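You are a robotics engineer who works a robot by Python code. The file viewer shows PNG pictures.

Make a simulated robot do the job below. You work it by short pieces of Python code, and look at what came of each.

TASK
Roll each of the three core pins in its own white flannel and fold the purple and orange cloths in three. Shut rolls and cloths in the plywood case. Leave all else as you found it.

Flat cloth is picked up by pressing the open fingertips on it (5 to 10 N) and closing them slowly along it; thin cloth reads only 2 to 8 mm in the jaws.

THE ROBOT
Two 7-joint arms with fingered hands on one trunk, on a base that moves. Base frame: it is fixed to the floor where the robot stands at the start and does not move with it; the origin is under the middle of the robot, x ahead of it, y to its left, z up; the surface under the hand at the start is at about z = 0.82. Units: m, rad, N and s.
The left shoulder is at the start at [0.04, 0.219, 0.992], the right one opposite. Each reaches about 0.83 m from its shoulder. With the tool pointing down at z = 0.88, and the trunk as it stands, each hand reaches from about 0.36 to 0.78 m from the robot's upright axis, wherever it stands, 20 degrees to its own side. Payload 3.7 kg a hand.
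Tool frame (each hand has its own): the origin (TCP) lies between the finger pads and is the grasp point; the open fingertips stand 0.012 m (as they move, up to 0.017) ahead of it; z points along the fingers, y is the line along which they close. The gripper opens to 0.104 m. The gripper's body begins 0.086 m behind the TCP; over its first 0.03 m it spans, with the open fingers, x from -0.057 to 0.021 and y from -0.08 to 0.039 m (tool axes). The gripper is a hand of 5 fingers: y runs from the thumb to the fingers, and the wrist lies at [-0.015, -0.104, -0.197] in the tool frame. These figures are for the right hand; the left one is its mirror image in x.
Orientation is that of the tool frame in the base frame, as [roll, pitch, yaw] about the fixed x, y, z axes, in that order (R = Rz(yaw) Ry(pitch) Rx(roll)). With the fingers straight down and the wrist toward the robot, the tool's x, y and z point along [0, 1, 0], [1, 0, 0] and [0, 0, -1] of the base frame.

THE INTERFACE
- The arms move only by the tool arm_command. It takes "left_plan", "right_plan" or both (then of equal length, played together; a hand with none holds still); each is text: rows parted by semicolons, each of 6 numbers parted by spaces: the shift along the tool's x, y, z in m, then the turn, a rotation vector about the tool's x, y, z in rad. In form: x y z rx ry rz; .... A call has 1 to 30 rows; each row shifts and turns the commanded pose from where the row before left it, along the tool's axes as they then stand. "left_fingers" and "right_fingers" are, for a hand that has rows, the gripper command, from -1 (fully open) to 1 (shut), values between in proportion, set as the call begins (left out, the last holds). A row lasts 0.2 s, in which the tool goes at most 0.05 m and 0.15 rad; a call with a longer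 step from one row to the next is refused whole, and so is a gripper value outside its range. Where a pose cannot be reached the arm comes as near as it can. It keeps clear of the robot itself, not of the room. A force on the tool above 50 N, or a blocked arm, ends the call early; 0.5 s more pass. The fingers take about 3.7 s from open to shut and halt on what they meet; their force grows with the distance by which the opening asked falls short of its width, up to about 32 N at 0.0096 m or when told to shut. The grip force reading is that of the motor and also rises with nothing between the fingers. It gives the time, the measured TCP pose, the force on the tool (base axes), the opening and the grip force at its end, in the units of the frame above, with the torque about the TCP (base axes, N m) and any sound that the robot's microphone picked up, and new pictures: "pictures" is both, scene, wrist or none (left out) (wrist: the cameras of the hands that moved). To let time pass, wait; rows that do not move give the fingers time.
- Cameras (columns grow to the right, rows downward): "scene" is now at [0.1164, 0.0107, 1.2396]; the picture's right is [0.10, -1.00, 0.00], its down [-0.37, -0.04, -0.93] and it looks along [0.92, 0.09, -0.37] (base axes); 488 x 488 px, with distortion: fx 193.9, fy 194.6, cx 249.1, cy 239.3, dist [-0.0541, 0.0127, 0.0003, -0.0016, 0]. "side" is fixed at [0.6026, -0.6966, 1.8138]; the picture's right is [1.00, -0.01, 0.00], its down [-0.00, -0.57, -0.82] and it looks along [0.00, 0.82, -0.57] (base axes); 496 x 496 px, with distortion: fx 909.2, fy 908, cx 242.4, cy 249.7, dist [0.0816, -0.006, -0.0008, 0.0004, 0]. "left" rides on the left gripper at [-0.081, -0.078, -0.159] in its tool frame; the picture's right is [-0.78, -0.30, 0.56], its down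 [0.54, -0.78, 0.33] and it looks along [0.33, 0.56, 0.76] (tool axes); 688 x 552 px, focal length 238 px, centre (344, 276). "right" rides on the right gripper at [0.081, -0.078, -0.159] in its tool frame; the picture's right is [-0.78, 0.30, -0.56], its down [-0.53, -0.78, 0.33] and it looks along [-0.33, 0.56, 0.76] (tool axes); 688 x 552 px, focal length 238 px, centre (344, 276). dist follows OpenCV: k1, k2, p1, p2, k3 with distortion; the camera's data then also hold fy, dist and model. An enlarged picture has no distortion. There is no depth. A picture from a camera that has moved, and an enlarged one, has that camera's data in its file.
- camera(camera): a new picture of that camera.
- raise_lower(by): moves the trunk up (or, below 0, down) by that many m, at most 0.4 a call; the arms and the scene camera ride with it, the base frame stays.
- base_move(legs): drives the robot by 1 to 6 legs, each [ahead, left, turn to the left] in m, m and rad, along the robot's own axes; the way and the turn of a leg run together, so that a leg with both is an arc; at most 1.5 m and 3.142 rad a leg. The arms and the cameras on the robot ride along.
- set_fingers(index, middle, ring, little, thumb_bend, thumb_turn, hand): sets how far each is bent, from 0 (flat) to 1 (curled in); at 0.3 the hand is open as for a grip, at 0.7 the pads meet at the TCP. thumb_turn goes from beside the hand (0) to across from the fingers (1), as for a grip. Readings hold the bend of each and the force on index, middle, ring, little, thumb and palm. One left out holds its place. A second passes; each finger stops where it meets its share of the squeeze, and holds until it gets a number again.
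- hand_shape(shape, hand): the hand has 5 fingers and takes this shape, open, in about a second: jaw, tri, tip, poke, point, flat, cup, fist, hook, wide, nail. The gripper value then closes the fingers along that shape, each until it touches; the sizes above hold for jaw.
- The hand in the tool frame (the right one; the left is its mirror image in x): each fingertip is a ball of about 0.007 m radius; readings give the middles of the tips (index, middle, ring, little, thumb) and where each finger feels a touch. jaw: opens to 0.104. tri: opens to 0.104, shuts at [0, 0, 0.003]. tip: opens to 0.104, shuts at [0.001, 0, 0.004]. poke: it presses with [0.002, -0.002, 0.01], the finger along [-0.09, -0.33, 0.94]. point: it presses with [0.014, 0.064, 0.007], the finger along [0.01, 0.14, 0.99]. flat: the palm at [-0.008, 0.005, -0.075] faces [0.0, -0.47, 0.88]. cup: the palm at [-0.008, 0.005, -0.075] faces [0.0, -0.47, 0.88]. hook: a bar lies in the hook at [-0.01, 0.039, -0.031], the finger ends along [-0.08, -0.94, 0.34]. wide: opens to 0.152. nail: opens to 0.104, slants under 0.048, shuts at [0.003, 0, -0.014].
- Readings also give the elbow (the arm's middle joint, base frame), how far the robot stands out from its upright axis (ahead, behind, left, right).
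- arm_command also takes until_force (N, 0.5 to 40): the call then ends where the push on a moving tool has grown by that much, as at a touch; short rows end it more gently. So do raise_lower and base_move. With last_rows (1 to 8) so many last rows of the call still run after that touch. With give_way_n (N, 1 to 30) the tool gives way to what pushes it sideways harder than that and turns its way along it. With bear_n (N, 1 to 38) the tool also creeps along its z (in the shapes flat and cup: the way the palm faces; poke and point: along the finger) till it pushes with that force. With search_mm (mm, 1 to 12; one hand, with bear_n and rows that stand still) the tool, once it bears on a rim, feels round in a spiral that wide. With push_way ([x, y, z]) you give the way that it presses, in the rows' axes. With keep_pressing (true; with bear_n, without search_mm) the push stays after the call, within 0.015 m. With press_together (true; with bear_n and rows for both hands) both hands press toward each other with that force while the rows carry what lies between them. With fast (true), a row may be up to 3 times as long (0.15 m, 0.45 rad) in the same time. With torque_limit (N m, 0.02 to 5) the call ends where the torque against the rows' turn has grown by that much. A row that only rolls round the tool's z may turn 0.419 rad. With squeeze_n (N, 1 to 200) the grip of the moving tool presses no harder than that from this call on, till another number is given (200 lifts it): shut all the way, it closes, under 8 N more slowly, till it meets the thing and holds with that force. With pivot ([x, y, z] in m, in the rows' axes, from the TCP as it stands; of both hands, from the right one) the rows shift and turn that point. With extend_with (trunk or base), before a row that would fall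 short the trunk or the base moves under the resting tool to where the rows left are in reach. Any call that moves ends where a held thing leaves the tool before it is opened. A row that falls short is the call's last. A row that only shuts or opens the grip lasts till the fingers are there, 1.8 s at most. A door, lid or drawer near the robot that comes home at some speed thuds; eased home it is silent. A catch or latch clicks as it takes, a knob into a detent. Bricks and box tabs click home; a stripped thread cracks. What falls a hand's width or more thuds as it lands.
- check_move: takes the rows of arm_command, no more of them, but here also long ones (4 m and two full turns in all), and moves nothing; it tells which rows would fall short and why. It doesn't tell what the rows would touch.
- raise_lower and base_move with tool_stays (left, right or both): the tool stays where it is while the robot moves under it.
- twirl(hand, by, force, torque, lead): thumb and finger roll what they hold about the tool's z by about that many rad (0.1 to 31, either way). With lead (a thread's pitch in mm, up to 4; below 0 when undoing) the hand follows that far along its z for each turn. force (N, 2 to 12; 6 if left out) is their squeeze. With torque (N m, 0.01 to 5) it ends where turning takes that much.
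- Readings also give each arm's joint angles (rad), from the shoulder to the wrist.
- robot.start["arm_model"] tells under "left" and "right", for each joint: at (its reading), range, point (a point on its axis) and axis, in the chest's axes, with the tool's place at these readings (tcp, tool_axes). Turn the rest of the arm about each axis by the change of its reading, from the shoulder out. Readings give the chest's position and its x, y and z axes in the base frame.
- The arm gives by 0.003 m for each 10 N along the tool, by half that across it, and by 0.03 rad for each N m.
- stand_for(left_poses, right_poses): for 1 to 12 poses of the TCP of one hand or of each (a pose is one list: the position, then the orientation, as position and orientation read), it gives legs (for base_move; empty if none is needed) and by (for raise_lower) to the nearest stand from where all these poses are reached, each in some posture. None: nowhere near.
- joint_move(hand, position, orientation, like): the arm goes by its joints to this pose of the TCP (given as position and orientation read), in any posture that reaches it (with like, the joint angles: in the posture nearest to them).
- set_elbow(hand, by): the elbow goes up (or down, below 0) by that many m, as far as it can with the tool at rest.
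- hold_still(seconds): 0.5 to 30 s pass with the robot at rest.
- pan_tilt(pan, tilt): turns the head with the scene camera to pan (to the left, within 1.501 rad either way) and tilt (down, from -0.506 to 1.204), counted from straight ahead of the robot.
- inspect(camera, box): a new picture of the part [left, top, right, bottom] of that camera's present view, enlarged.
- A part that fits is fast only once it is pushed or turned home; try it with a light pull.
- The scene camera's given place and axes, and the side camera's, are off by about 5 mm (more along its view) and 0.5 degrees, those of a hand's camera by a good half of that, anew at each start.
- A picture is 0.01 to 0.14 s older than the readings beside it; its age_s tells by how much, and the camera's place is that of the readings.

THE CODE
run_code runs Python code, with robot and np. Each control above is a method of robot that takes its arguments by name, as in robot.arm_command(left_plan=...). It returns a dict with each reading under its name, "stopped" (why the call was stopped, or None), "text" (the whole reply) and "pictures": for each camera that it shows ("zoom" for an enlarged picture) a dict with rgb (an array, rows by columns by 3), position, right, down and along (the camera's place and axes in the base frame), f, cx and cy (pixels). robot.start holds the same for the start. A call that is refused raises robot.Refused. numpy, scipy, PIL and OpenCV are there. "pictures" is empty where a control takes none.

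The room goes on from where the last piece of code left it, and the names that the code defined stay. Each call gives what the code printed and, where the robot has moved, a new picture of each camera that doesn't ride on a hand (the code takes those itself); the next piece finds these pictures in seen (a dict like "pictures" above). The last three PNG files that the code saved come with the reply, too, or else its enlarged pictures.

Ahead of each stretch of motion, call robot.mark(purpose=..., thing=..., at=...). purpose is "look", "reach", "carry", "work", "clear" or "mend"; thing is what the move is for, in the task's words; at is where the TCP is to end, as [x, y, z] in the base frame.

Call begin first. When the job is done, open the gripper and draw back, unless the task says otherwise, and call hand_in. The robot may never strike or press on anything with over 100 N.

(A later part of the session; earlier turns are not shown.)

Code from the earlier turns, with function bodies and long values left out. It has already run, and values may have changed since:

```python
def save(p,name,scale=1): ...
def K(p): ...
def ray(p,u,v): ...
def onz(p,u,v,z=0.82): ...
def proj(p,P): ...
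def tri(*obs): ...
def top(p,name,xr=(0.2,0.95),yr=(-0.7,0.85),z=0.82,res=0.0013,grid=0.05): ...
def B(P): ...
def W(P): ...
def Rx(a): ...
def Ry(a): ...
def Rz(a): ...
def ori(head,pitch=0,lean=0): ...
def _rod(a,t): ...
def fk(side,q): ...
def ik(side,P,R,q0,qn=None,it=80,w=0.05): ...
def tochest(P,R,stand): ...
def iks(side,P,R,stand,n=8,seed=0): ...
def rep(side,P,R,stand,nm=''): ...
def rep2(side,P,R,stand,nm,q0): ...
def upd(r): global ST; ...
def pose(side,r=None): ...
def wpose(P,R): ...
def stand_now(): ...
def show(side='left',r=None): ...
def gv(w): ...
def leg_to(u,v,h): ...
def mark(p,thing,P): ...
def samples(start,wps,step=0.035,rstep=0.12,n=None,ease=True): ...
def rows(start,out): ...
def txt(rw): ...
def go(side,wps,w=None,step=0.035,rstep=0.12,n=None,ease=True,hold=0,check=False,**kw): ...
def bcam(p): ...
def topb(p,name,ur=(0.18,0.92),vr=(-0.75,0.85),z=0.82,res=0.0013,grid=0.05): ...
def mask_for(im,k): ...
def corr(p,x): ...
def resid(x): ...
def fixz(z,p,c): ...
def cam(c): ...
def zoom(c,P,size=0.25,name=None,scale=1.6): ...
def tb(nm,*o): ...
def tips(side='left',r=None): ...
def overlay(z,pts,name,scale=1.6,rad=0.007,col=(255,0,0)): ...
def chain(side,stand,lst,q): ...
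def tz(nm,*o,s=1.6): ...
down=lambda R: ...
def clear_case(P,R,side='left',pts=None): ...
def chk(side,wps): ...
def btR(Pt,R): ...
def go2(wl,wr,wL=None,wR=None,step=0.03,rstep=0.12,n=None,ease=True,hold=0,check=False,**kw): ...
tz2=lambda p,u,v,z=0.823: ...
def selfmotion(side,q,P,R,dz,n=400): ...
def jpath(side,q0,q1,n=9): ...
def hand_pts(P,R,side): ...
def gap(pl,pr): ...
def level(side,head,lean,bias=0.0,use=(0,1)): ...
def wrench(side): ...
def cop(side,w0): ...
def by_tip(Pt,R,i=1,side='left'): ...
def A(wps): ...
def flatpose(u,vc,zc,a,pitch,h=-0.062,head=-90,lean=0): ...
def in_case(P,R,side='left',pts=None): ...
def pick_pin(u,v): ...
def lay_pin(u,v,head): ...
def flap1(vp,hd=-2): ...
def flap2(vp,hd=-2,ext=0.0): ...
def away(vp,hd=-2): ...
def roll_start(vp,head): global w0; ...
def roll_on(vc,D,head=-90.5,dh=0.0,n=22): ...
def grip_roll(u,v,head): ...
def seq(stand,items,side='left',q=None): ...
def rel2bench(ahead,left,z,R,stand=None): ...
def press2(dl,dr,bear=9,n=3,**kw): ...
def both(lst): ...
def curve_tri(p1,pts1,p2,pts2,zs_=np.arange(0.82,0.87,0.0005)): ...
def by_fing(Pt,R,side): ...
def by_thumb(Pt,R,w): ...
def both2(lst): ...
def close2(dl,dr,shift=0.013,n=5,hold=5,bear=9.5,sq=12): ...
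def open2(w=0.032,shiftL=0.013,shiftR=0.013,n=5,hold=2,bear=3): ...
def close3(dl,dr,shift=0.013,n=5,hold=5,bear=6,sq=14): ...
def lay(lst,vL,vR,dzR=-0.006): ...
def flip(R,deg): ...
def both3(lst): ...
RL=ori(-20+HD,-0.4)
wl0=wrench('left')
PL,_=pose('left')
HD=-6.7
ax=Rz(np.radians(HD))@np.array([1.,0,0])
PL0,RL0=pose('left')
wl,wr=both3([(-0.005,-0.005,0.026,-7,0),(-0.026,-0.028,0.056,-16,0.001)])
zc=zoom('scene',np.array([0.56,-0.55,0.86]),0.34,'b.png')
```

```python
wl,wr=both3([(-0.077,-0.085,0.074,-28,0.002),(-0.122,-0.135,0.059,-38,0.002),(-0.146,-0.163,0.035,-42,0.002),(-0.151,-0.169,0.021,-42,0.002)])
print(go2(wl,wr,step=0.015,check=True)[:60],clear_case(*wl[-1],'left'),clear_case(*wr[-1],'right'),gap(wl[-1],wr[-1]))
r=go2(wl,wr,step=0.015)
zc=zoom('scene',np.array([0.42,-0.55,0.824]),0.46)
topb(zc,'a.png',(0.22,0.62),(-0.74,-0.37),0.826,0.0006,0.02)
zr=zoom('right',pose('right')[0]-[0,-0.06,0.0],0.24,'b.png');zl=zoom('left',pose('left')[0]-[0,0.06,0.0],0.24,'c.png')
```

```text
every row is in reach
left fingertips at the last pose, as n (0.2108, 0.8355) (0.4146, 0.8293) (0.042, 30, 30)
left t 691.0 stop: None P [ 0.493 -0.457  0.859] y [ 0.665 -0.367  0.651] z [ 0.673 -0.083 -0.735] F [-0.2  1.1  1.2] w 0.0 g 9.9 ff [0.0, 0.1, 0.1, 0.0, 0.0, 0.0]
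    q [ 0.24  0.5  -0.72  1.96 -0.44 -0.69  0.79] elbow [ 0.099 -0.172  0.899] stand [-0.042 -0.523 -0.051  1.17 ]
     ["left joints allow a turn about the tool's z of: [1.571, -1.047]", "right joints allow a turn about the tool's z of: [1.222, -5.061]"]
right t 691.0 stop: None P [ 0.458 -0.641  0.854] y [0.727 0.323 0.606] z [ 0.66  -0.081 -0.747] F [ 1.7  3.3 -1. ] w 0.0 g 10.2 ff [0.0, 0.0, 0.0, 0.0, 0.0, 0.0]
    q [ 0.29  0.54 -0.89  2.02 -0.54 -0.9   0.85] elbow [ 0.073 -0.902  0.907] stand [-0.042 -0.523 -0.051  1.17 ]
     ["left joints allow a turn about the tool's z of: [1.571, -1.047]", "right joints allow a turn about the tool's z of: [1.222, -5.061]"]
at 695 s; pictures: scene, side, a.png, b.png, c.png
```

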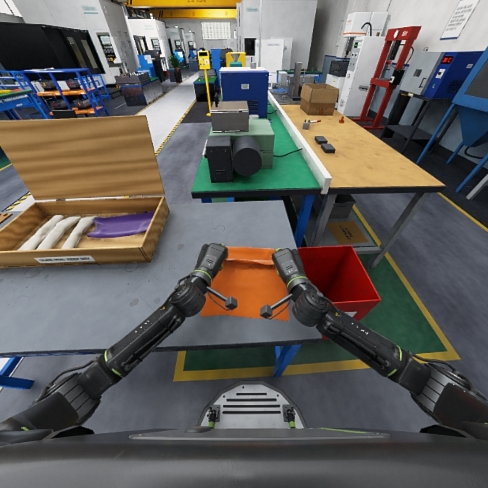

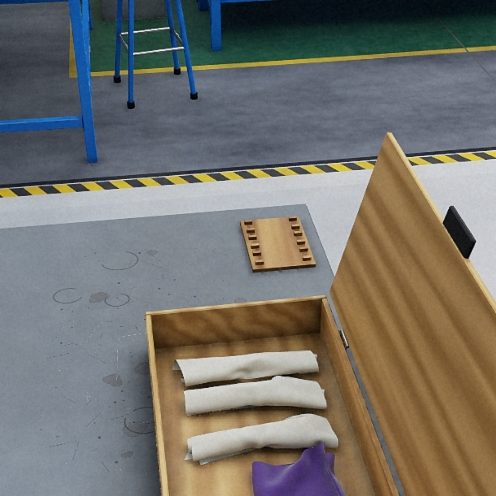

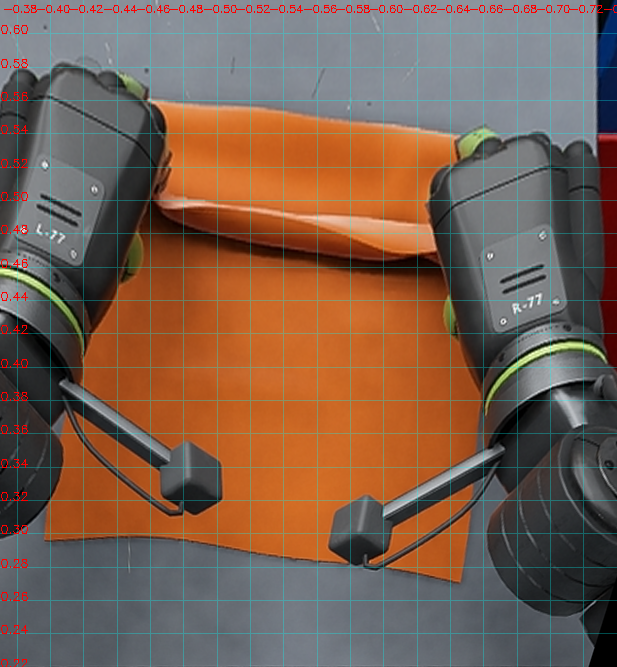

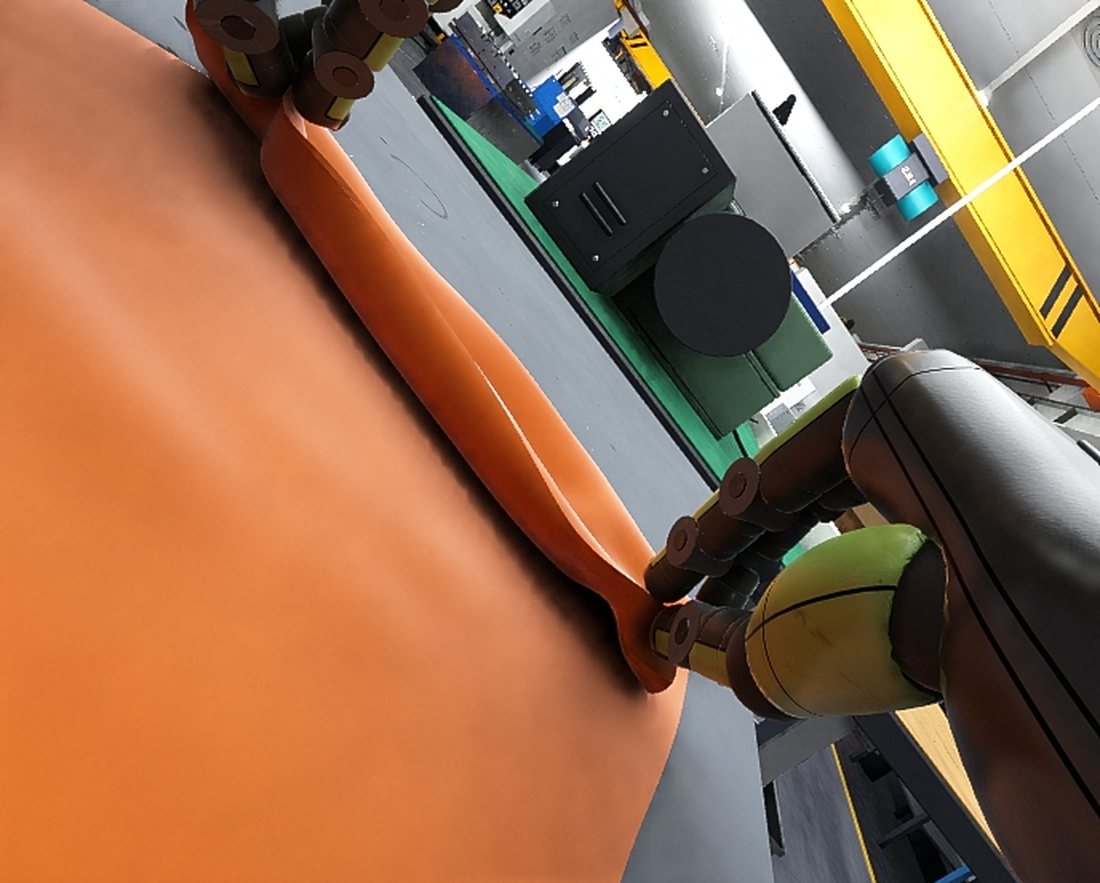

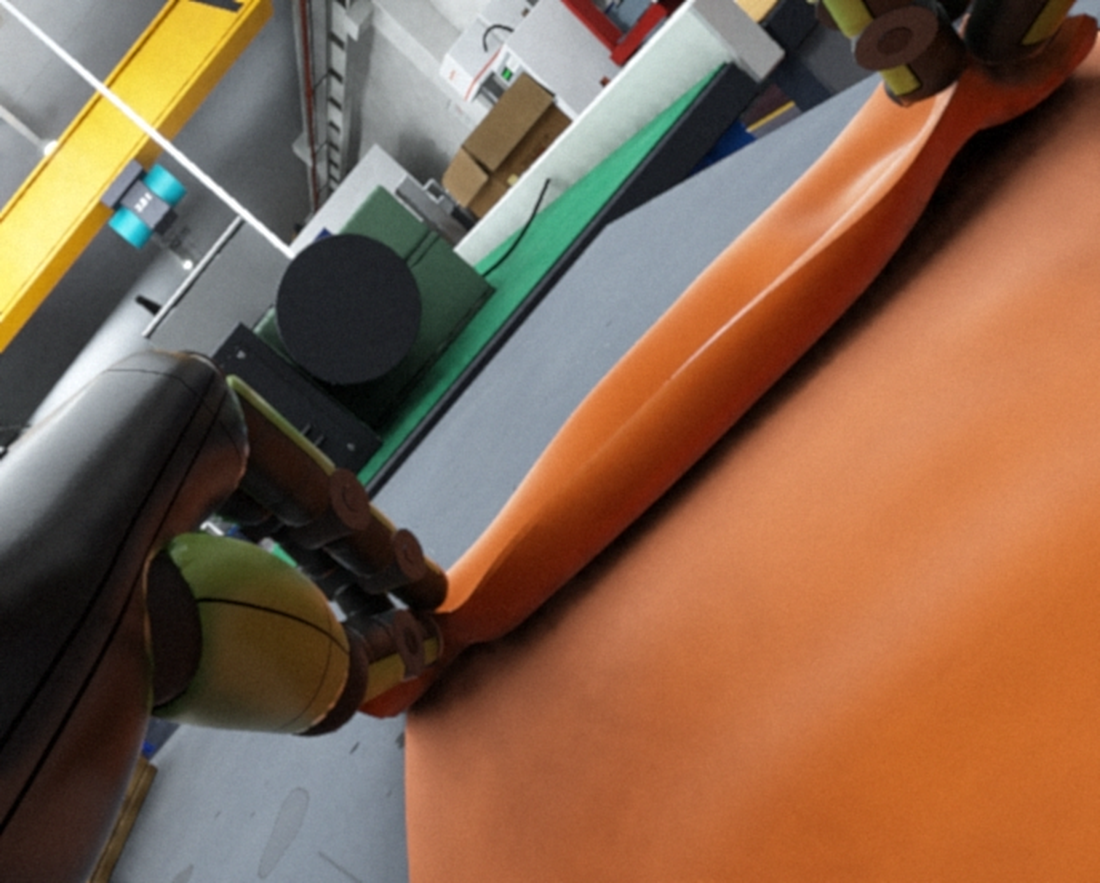

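```python
wl,wr=both3([(-0.166,-0.184,0.017,-36,0.002),(-0.195,-0.211,0.014,-20,0.002),(-0.225,-0.238,0.016,-8,0.002),(-0.255,-0.265,0.03,0,0.004)])
mark('clear','orange cloth, far third',wl[-1][0])
r=go2(wl,wr,wL=0.013,wR=0.013,n=14,ease=False)
zc=zoom('scene',np.array([0.42,-0.55,0.824]),0.46)
topb(zc,'a.png',(0.22,0.62),(-0.74,-0.37),0.824,0.0006,0.02)
zr=zoom('right',np.array([0.45,-0.56,0.83]),0.3,'b.png');zl=zoom('left',np.array([0.46,-0.52,0.83]),0.3,'c.png')
```

```text
left t 699.4 stop: None P [ 0.389 -0.444  0.868] y [ 0.917 -0.399  0.021] z [ 0.019 -0.008 -1.   ] F [-0.3 -0.1  0. ] w 0.0139 g 0.0 ff [0.0, 0.0, 0.0, 0.1, 0.0, 0.0]
    q [ 0.52  0.59 -0.75  2.2   0.46 -1.51  0.63] elbow [ 0.165 -0.153  0.943] stand [-0.042 -0.523 -0.051  1.171]
     ["left joints allow a turn about the tool's z of: [3.84, -0.698]", "right joints allow a turn about the tool's z of: [0.698, -4.014]"]
right t 699.4 stop: None P [ 0.363 -0.63   0.86 ] y [ 0.955  0.298 -0.002] z [-0.002  0.001 -1.   ] F [-0.1 -0.2  0.1] w 0.0141 g 0.1 ff [0.0, 0.0, 0.0, 0.0, 0.1, 0.0]
    q [ 0.51  0.53 -0.81  2.22  0.4  -1.57  0.68] elbow [ 0.13  -0.903  0.933] stand [-0.042 -0.523 -0.051  1.171]
     ["left joints allow a turn about the tool's z of: [3.84, -0.698]", "right joints allow a turn about the tool's z of: [0.698, -4.014]"]
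at 699 s; pictures: scene, side, a.png, b.png, c.png
```

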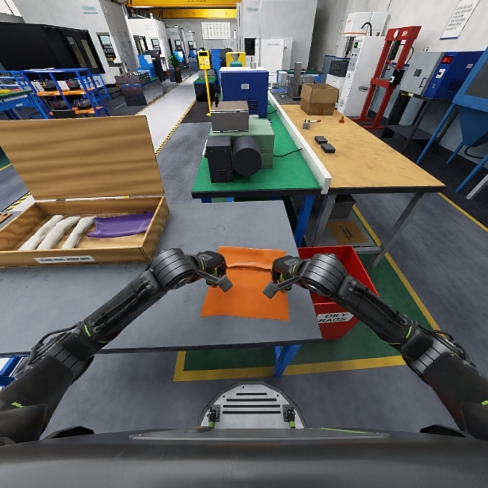

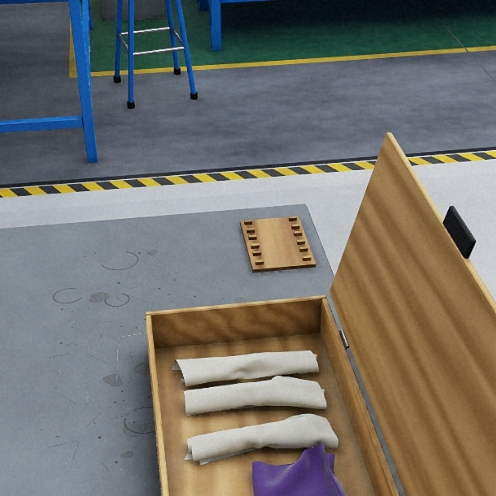

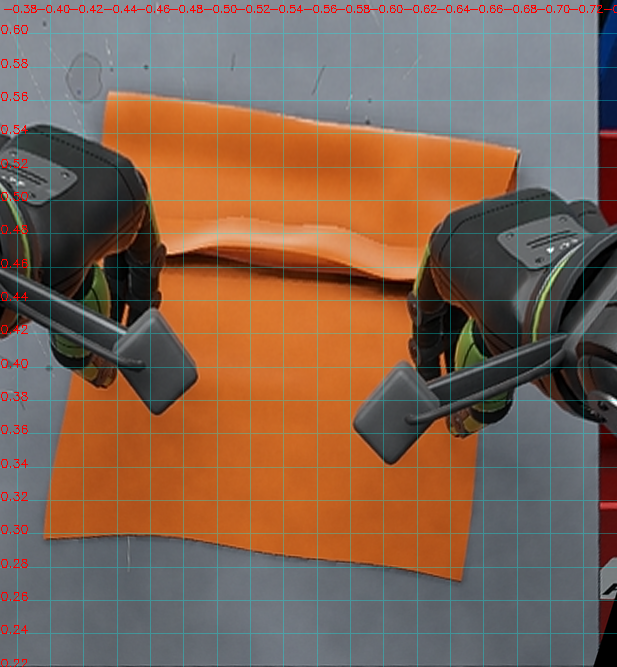

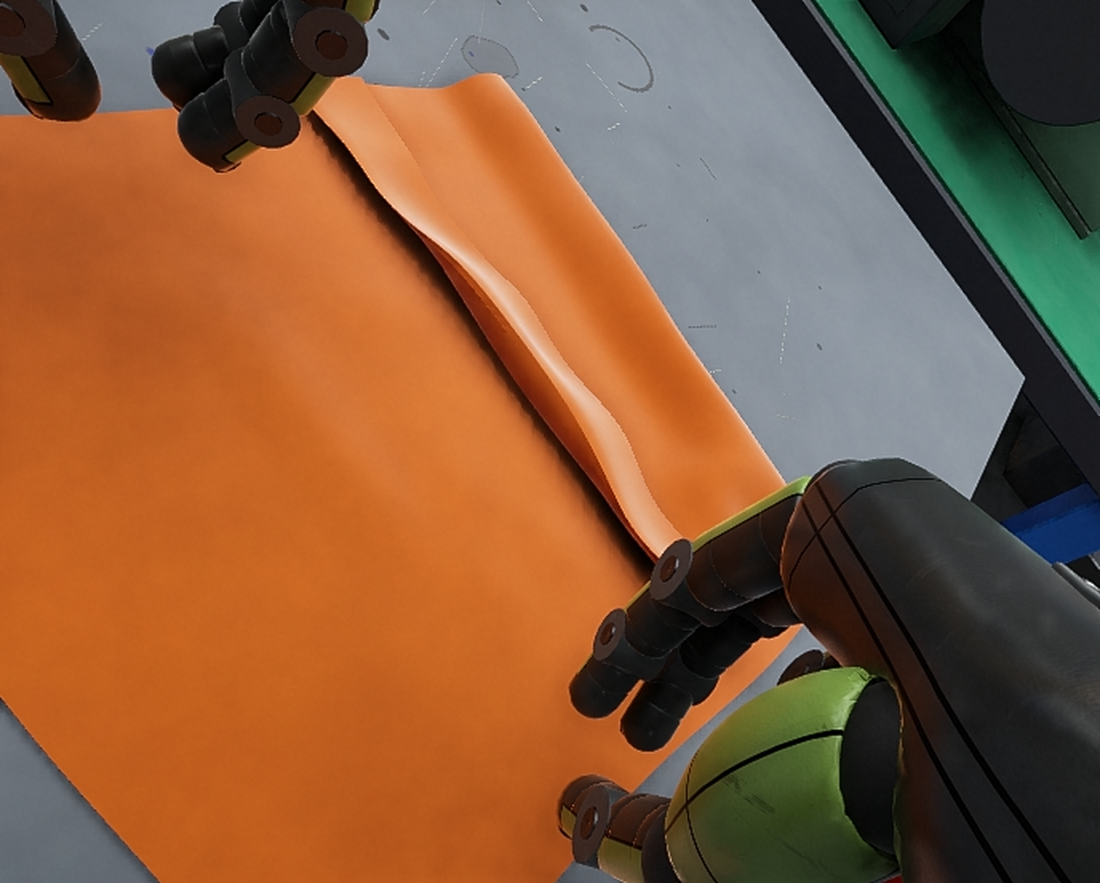

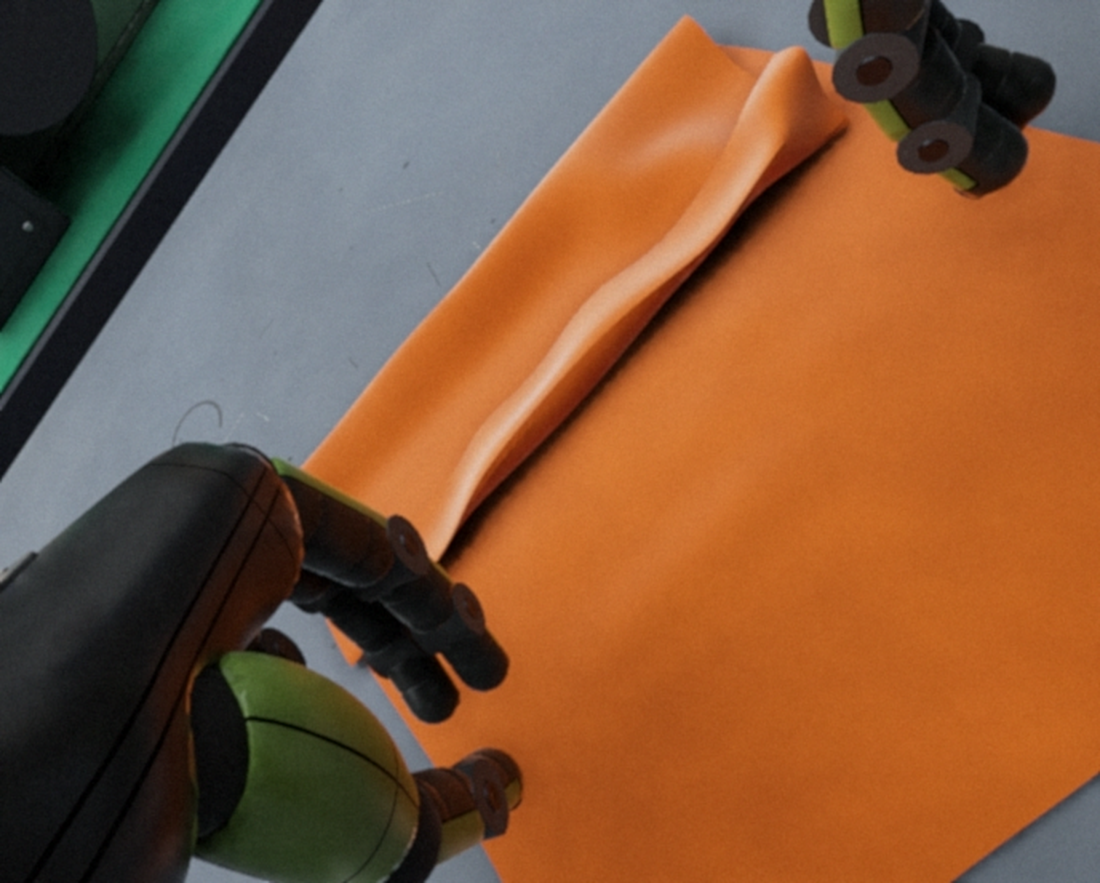

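```python
zl=zoom('left',np.array([0.465,-0.635,0.83]),0.13,'a.png');zr=zoom('right',np.array([0.48,-0.46,0.83]),0.14,'b.png')
zc=zoom('scene',np.array([0.48,-0.545,0.83]),0.28,'c.png')
```

```text
at 699 s; pictures: a.png, b.png, c.png
```

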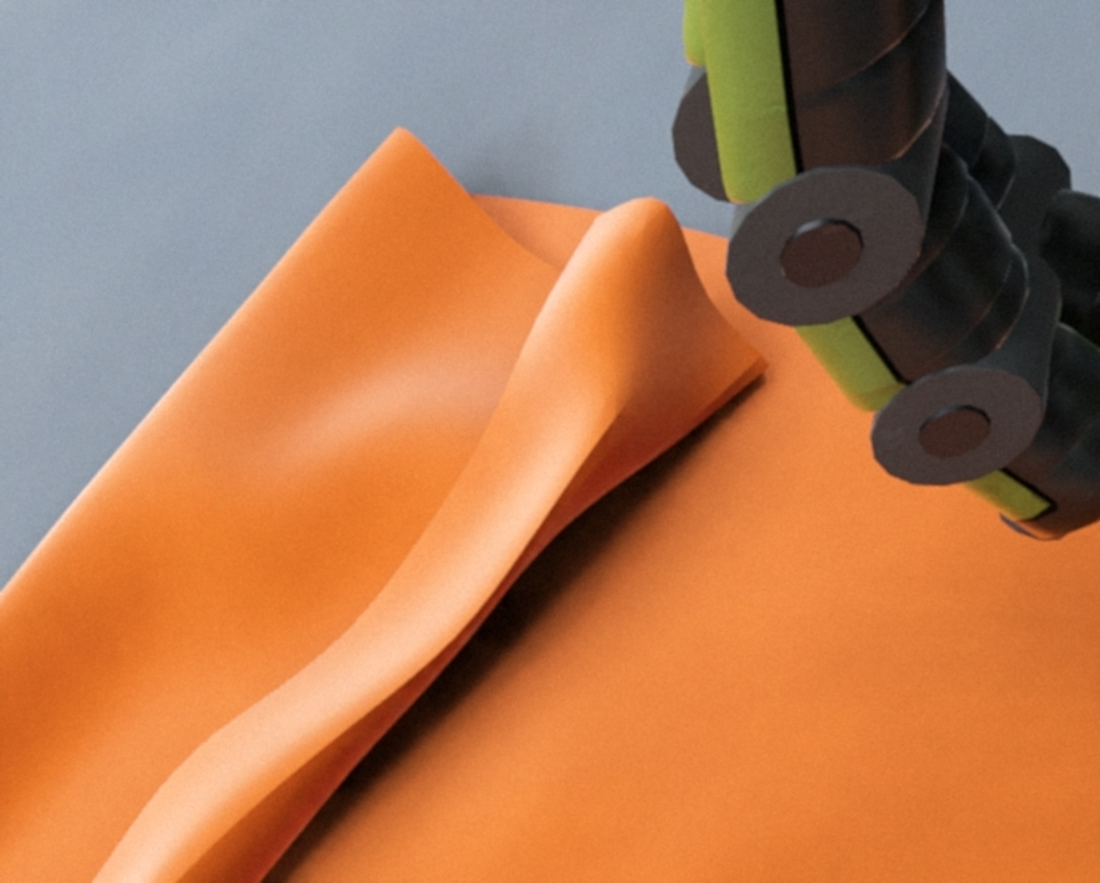

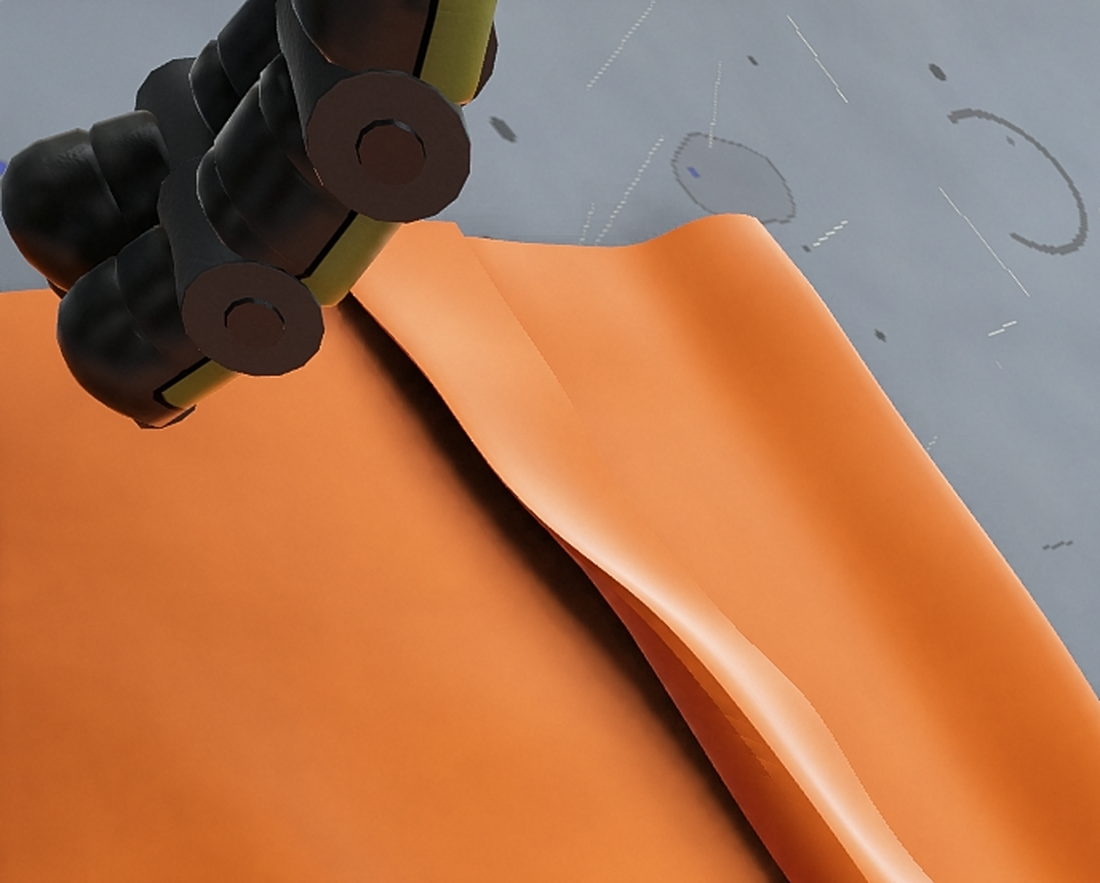

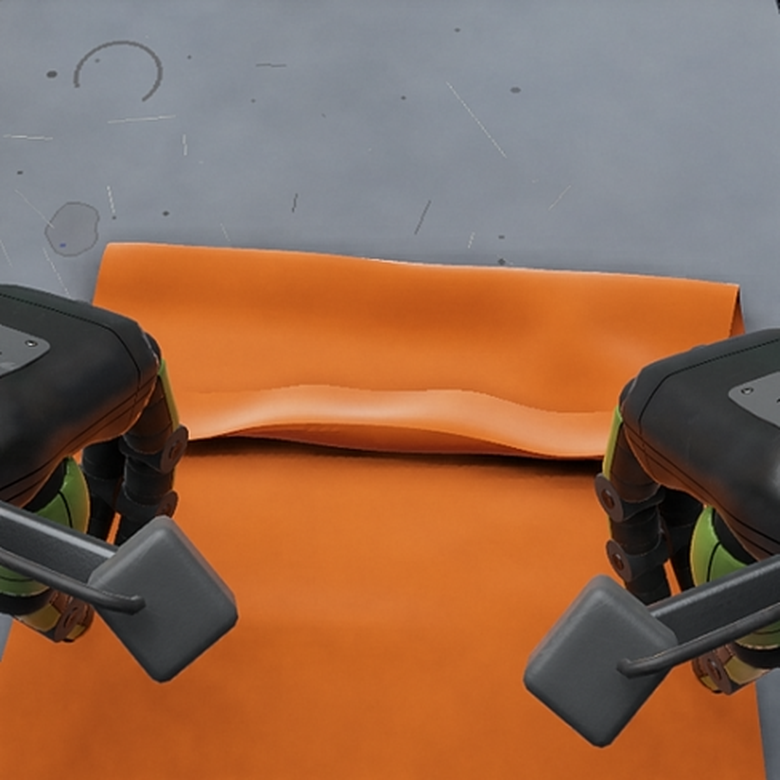

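```python
print([B(onz(zc,x/1.6,y/1.6,0.826)).round(3)[:2].tolist() for x,y in [(200,396),(300,386),(400,391),(470,391),(520,405),(560,412),(610,413)]])
print([B(onz(zc,x/1.6,y/1.6,0.828)).round(3)[:2].tolist() for x,y in [(200,440),(300,443),(400,452),(470,455),(560,458)]])
print([B(onz(zr,x/1.6,y/1.6,0.823)).round(3)[:2].tolist() for x,y in [(465,238),(570,400),(740,630),(810,705)]])
RL=ori(-68,8);RR=ori(30,10)
PL=by_fing([0.524,-0.462,0.842],RL,'left');PR=by_fing([0.503,-0.585,0.8325],RR,'right')
print(PL,PR,gap((PL,RL),(PR,RR)),gap((PL,RL),(PR-0.08*ax,RR)))
wl=[(np.array([0.46,-0.445,0.885]),ori(-50,4)),(PL+[-0.003,0,0.022],RL),(PL,RL)]
wr=[(np.array([0.43,-0.615,0.88]),ori(24,5)),(PR+[-0.002,0,0.025],RR),(PR,RR)]
print([gap(a,b)[0] for a,b in zip(samples(pose('left'),wl,n=10),samples(pose('right'),wr,n=10))],go2(wl,wr,check=True)[:30])
```

```text
[[0.485, -0.474], [0.488, -0.511], [0.484, -0.548], [0.482, -0.573], [0.475, -0.591], [0.471, -0.605], [0.47, -0.623]]
[[0.464, -0.475], [0.461, -0.511], [0.455, -0.546], [0.452, -0.571], [0.449, -0.603]]
[[0.505, -0.419], [0.498, -0.45], [0.494, -0.495], [0.495, -0.512]]
[ 0.518 -0.45   0.848] [ 0.492 -0.591  0.839] (0.046, 3, 3) (0.075, 3, 4)
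[0.048, 0.053, 0.06, 0.067, 0.072, 0.067, 0.055, 0.047, 0.047, 0.046] every row is in reach
left fin
at 699 s; pictures: scene, side
```

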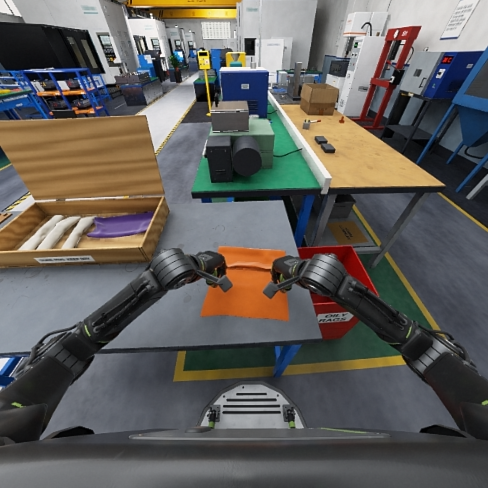

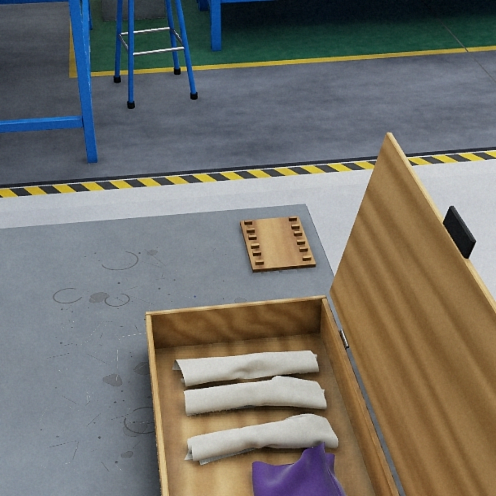

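```python
show('left'); show('right')
print(PL,PR)
print(wl); print(wr)
p=cam('scene'); save(p,'s.png',2)
```

```text
left t 699.4 stop: None P [ 0.389 -0.444  0.868] y [ 0.917 -0.399  0.021] z [ 0.019 -0.008 -1.   ] F [-0.3 -0.1  0. ] w 0.0139 g 0.0 ff [0.0, 0.0, 0.0, 0.1, 0.0, 0.0]
    q [ 0.52  0.59 -0.75  2.2   0.46 -1.51  0.63] elbow [ 0.165 -0.153  0.943] stand [-0.042 -0.523 -0.051  1.171]
     ["left joints allow a turn about the tool's z of: [3.84, -0.698]", "right joints allow a turn about the tool's z of: [0.698, -4.014]"]
right t 699.4 stop: None P [ 0.363 -0.63   0.86 ] y [ 0.955  0.298 -0.002] z [-0.002  0.001 -1.   ] F [-0.1 -0.2  0.1] w 0.0141 g 0.1 ff [0.0, 0.0, 0.0, 0.0, 0.1, 0.0]
    q [ 0.51  0.53 -0.81  2.22  0.4  -1.57  0.68] elbow [ 0.13  -0.903  0.933] stand [-0.042 -0.523 -0.051  1.171]
     ["left joints allow a turn about the tool's z of: [3.84, -0.698]", "right joints allow a turn about the tool's z of: [0.698, -4.014]"]
[ 0.518 -0.45   0.848] [ 0.492 -0.591  0.839]
[(array([ 0.46 , -0.445,  0.885]), array([[ 0.766,  0.641, -0.045],
       [ 0.643, -0.764,  0.053],
       [ 0.   , -0.07 , -0.998]])), (array([ 0.515, -0.45 ,  0.87 ]), array([[ 0.927,  0.371, -0.052],
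       [ 0.375, -0.918,  0.129],
       [ 0.   , -0.139, -0.99 ]])), (array([ 0.518, -0.45 ,  0.848]), array([[ 0.927,  0.371, -0.052],
       [ 0.375, -0.918,  0.129],
       [ 0.   , -0.139, -0.99 ]]))]
[(array([ 0.43 , -0.615,  0.88 ]), array([[-0.407,  0.91 , -0.08 ],
       [ 0.914,  0.405, -0.035],
       [ 0.   , -0.087, -0.996]])), (array([ 0.49 , -0.591,  0.864]), array([[-0.5  ,  0.853, -0.15 ],
       [ 0.866,  0.492, -0.087],
       [ 0.   , -0.174, -0.985]])), (array([ 0.492, -0.591,  0.839]), array([[-0.5  ,  0.853, -0.15 ],
       [ 0.866,  0.492, -0.087],
       [ 0.   , -0.174, -0.985]]))]
at 699 s; pictures: s.png
```

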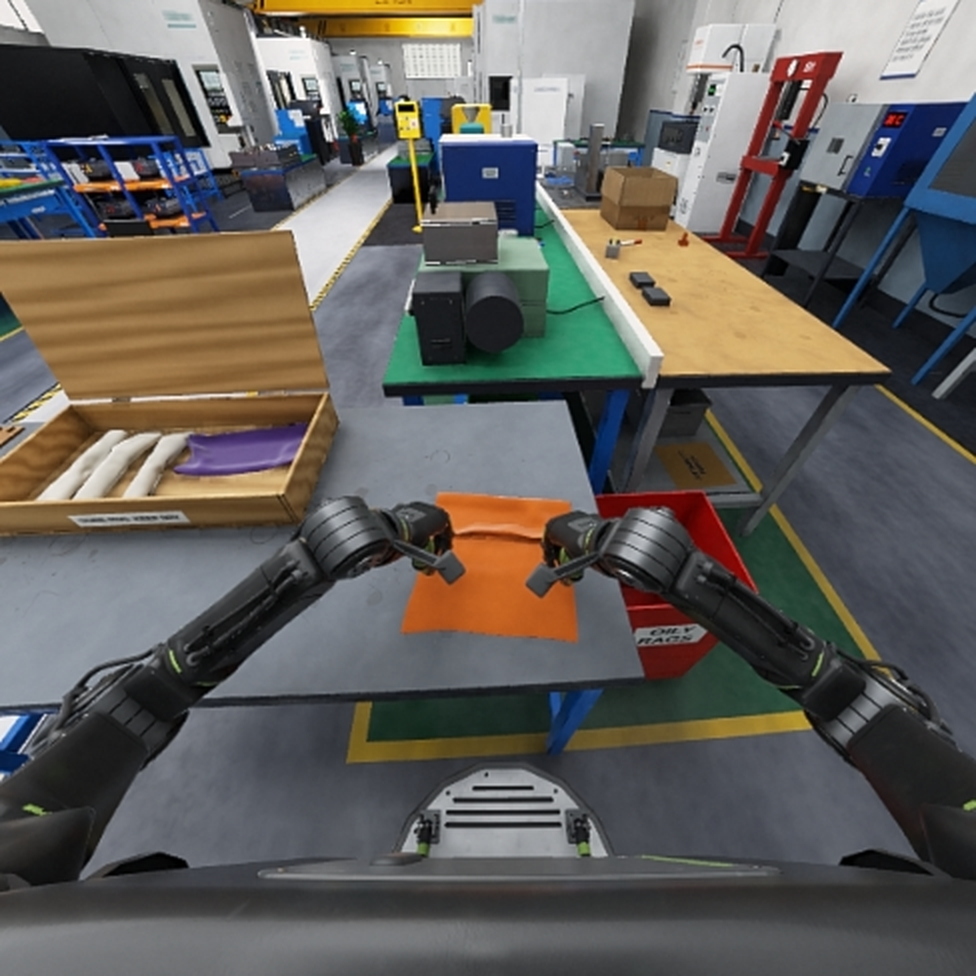

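```python
mark("mend","orange cloth",PR)
go2(wl,wr)
print(tips('left'),tips('right'))
save(cam('left'),'l.png',1.5); save(cam('right'),'r.png',1.5)
z=zoom('scene',np.array([0.48,-0.54,0.83]),130,'z.png')
```

```text
left t 701.8 stop: None P [ 0.519 -0.45   0.848] y [ 0.373 -0.917 -0.139] z [-0.057  0.127 -0.99 ] F [-0.  -0.1 -0.4] w 0.0139 g 0.0 ff [0.0, 0.0, 0.0, 0.1, 0.0, 0.0]
    q [ 0.93  0.4  -0.82  1.31  1.13 -1.36 -0.53] elbow [ 0.263 -0.211  1.005] stand [-0.042 -0.523 -0.051  1.171]
     ["left joints allow a turn about the tool's z of: [0.873, -2.094]", "right joints allow a turn about the tool's z of: [1.571, -1.396]"]
right t 701.8 stop: None P [ 0.493 -0.592  0.84 ] y [ 0.855  0.489 -0.174] z [-0.152 -0.084 -0.985] F [-0.1 -0.9  0.3] w 0.0141 g 0.1 ff [0.1, 0.1, 0.0, 0.0, 0.0, 0.1]
    q [ 0.84  0.26 -0.84  1.48  0.67 -1.43  0.24] elbow [ 0.225 -0.826  0.975] stand [-0.042 -0.523 -0.051  1.171]
     ["left joints allow a turn about the tool's z of: [0.873, -2.094]", "right joints allow a turn about the tool's z of: [1.571, -1.396]"]
[[ 0.517 -0.466  0.842]
 [ 0.532 -0.458  0.841]
 [ 0.542 -0.441  0.903]
 [ 0.552 -0.435  0.91 ]
 [ 0.513 -0.436  0.846]] [[ 0.498 -0.578  0.833]
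 [ 0.508 -0.594  0.833]
 [ 0.508 -0.612  0.894]
 [ 0.513 -0.623  0.902]
 [ 0.48  -0.6    0.839]]
at 702 s; pictures: scene, side, l.png, r.png, z.png
```

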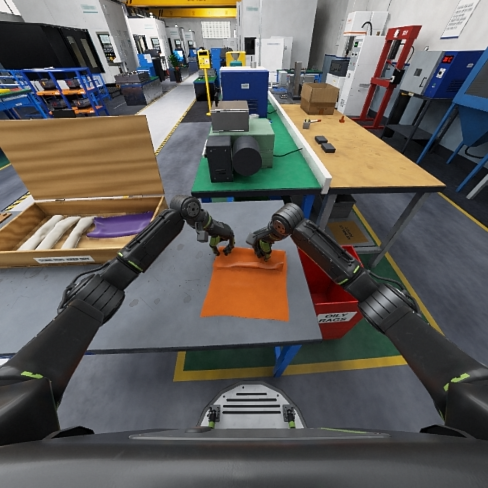

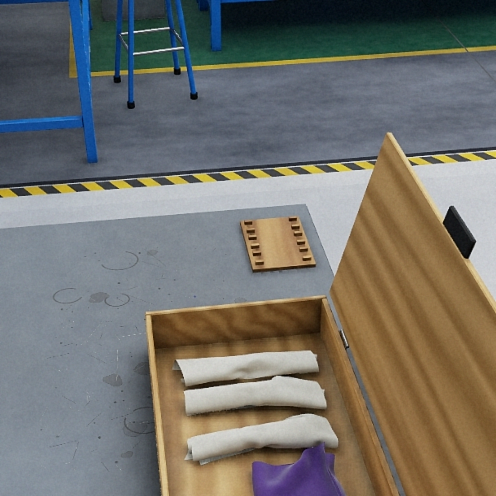

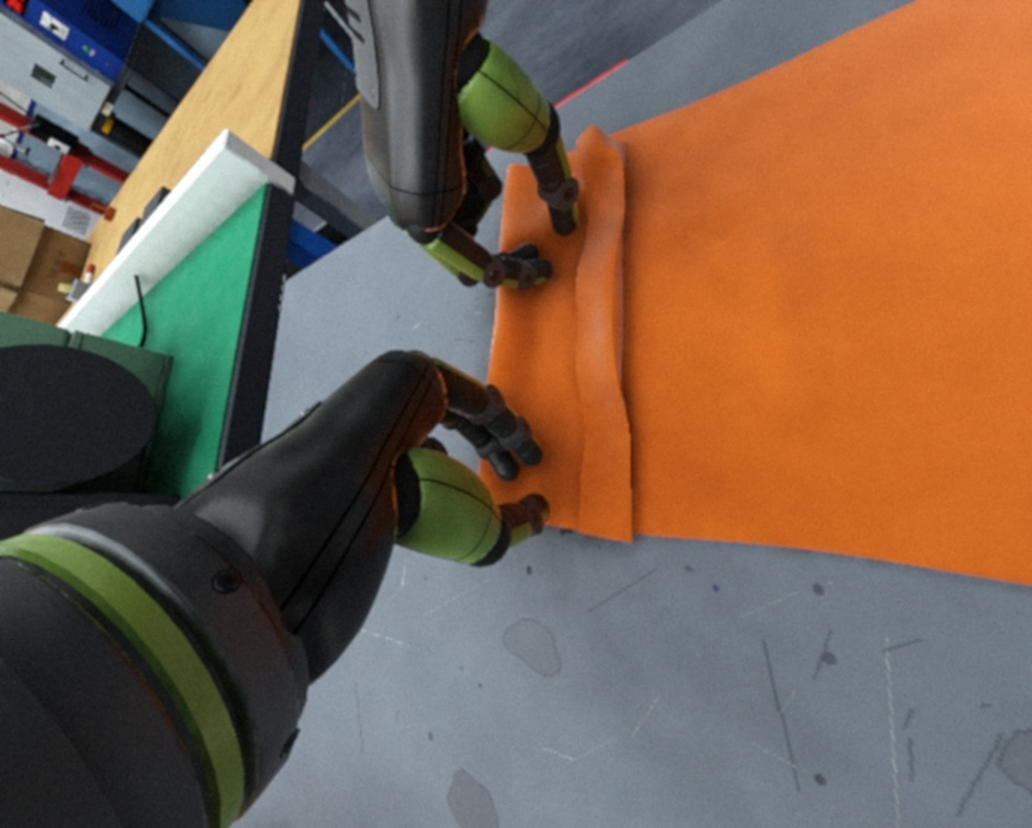

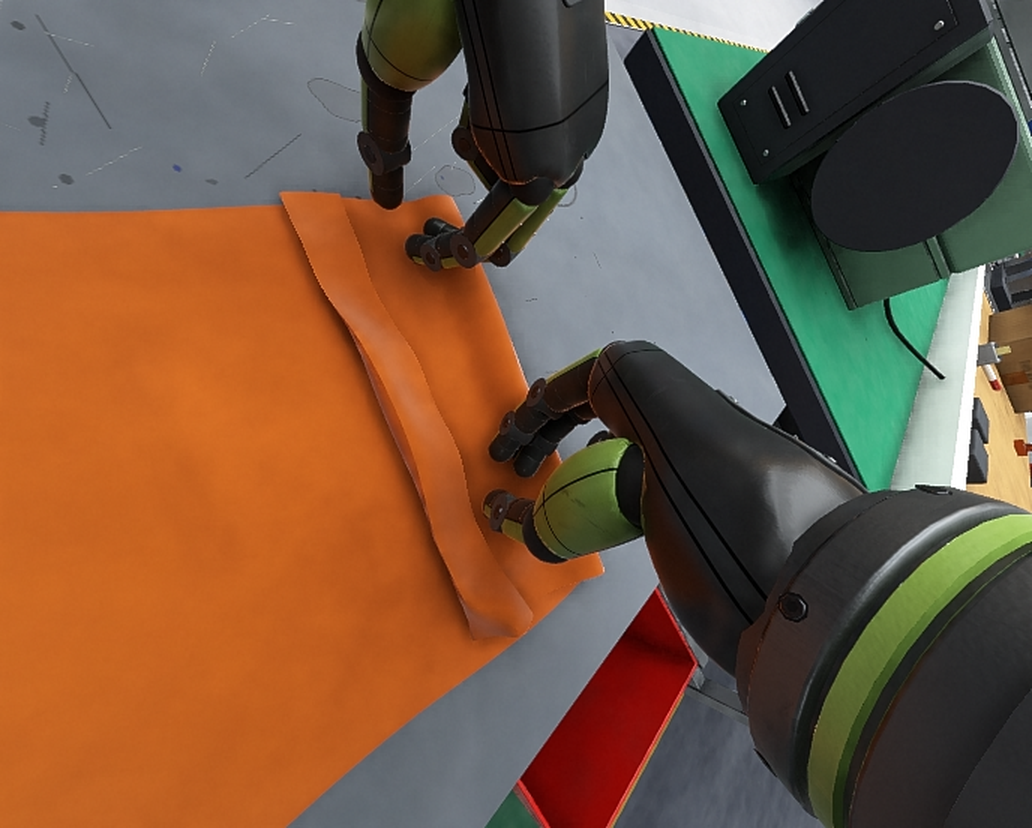

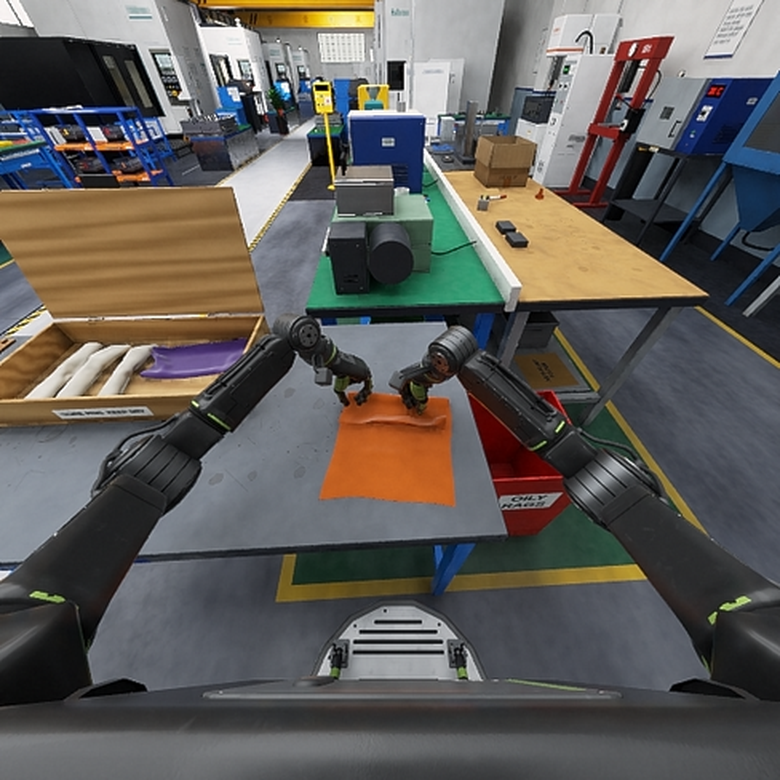

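```python
P,R=pose('left')
mark("mend","orange cloth",P+[0,0,-0.008])
go('left',[(P+[0,0,-0.016],R)],n=4,ease=False,until_force=2.5)
upd(robot.arm_command(left_plan='0 0 0 0 0 0;0 0 0 0 0 0',bear_n=3,keep_pressing=True)); show('left')
P,R=pose('right')
mark("mend","orange cloth",P-ax*0.035)
go('right',[(P-ax*0.012+[0,0,-0.001],R),(P-ax*0.026+[0,0,0.001],R),(P-ax*0.038+[0,0,0.006],R)],n=5)
save(cam('left'),'l.png',1.5); save(cam('right'),'r.png',1.5)
```

```text
left t 703.0 stop: stopped in row 4 (left hand): the force on the tool changed by as much as was asked; the commanded pose now lies on the row's line, as far along as the tool got P [ 0.519 -0.449  0.84 ] y [ 0.374 -0.917 -0.137] z [-0.055  0.126 -0.991] F [0.6 0.3 0.8] w 0.0129 g 0.1 ff [0.1, 0.0, 0.0, 0.0, 0.0, 0.0]
    q [ 0.92  0.4  -0.82  1.3   1.13 -1.35 -0.54] elbow [ 0.261 -0.212  1.003] stand [-0.042 -0.523 -0.051  1.171]
     ["left joints allow a turn about the tool's z of: [0.873, -2.094]", "stopped in row 4 (left hand): the force on the tool changed by as much as was asked; the commanded pose now lies on the row's line, as far along as the tool got"]
left t 704.0 stop: None P [ 0.519 -0.449  0.84 ] y [ 0.374 -0.917 -0.137] z [-0.055  0.126 -0.991] F [-0.4 -0.2  2.3] w 0.0141 g 0.1 ff [0.0, 0.0, 0.0, 0.0, 0.0, 0.1]
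    q [ 0.92  0.4  -0.82  1.3   1.13 -1.35 -0.54] elbow [ 0.261 -0.212  1.002] stand [-0.042 -0.523 -0.051  1.171]
     ["left joints allow a turn about the tool's z of: [0.873, -2.094]"]
right t 705.5 stop: None P [ 0.455 -0.587  0.845] y [ 0.855  0.49  -0.172] z [-0.149 -0.085 -0.985] F [-0.1 -1.1  0. ] w 0.0141 g 0.1 ff [0.0, 0.1, 0.0, 0.1, 0.0, 0.1]
    q [ 0.78  0.3  -0.85  1.66  0.64 -1.5   0.33] elbow [ 0.211 -0.837  0.963] stand [-0.042 -0.523 -0.051  1.171]
     ["right joints allow a turn about the tool's z of: [1.047, -1.92]"]
at 705 s; pictures: scene, side, l.png, r.png
```

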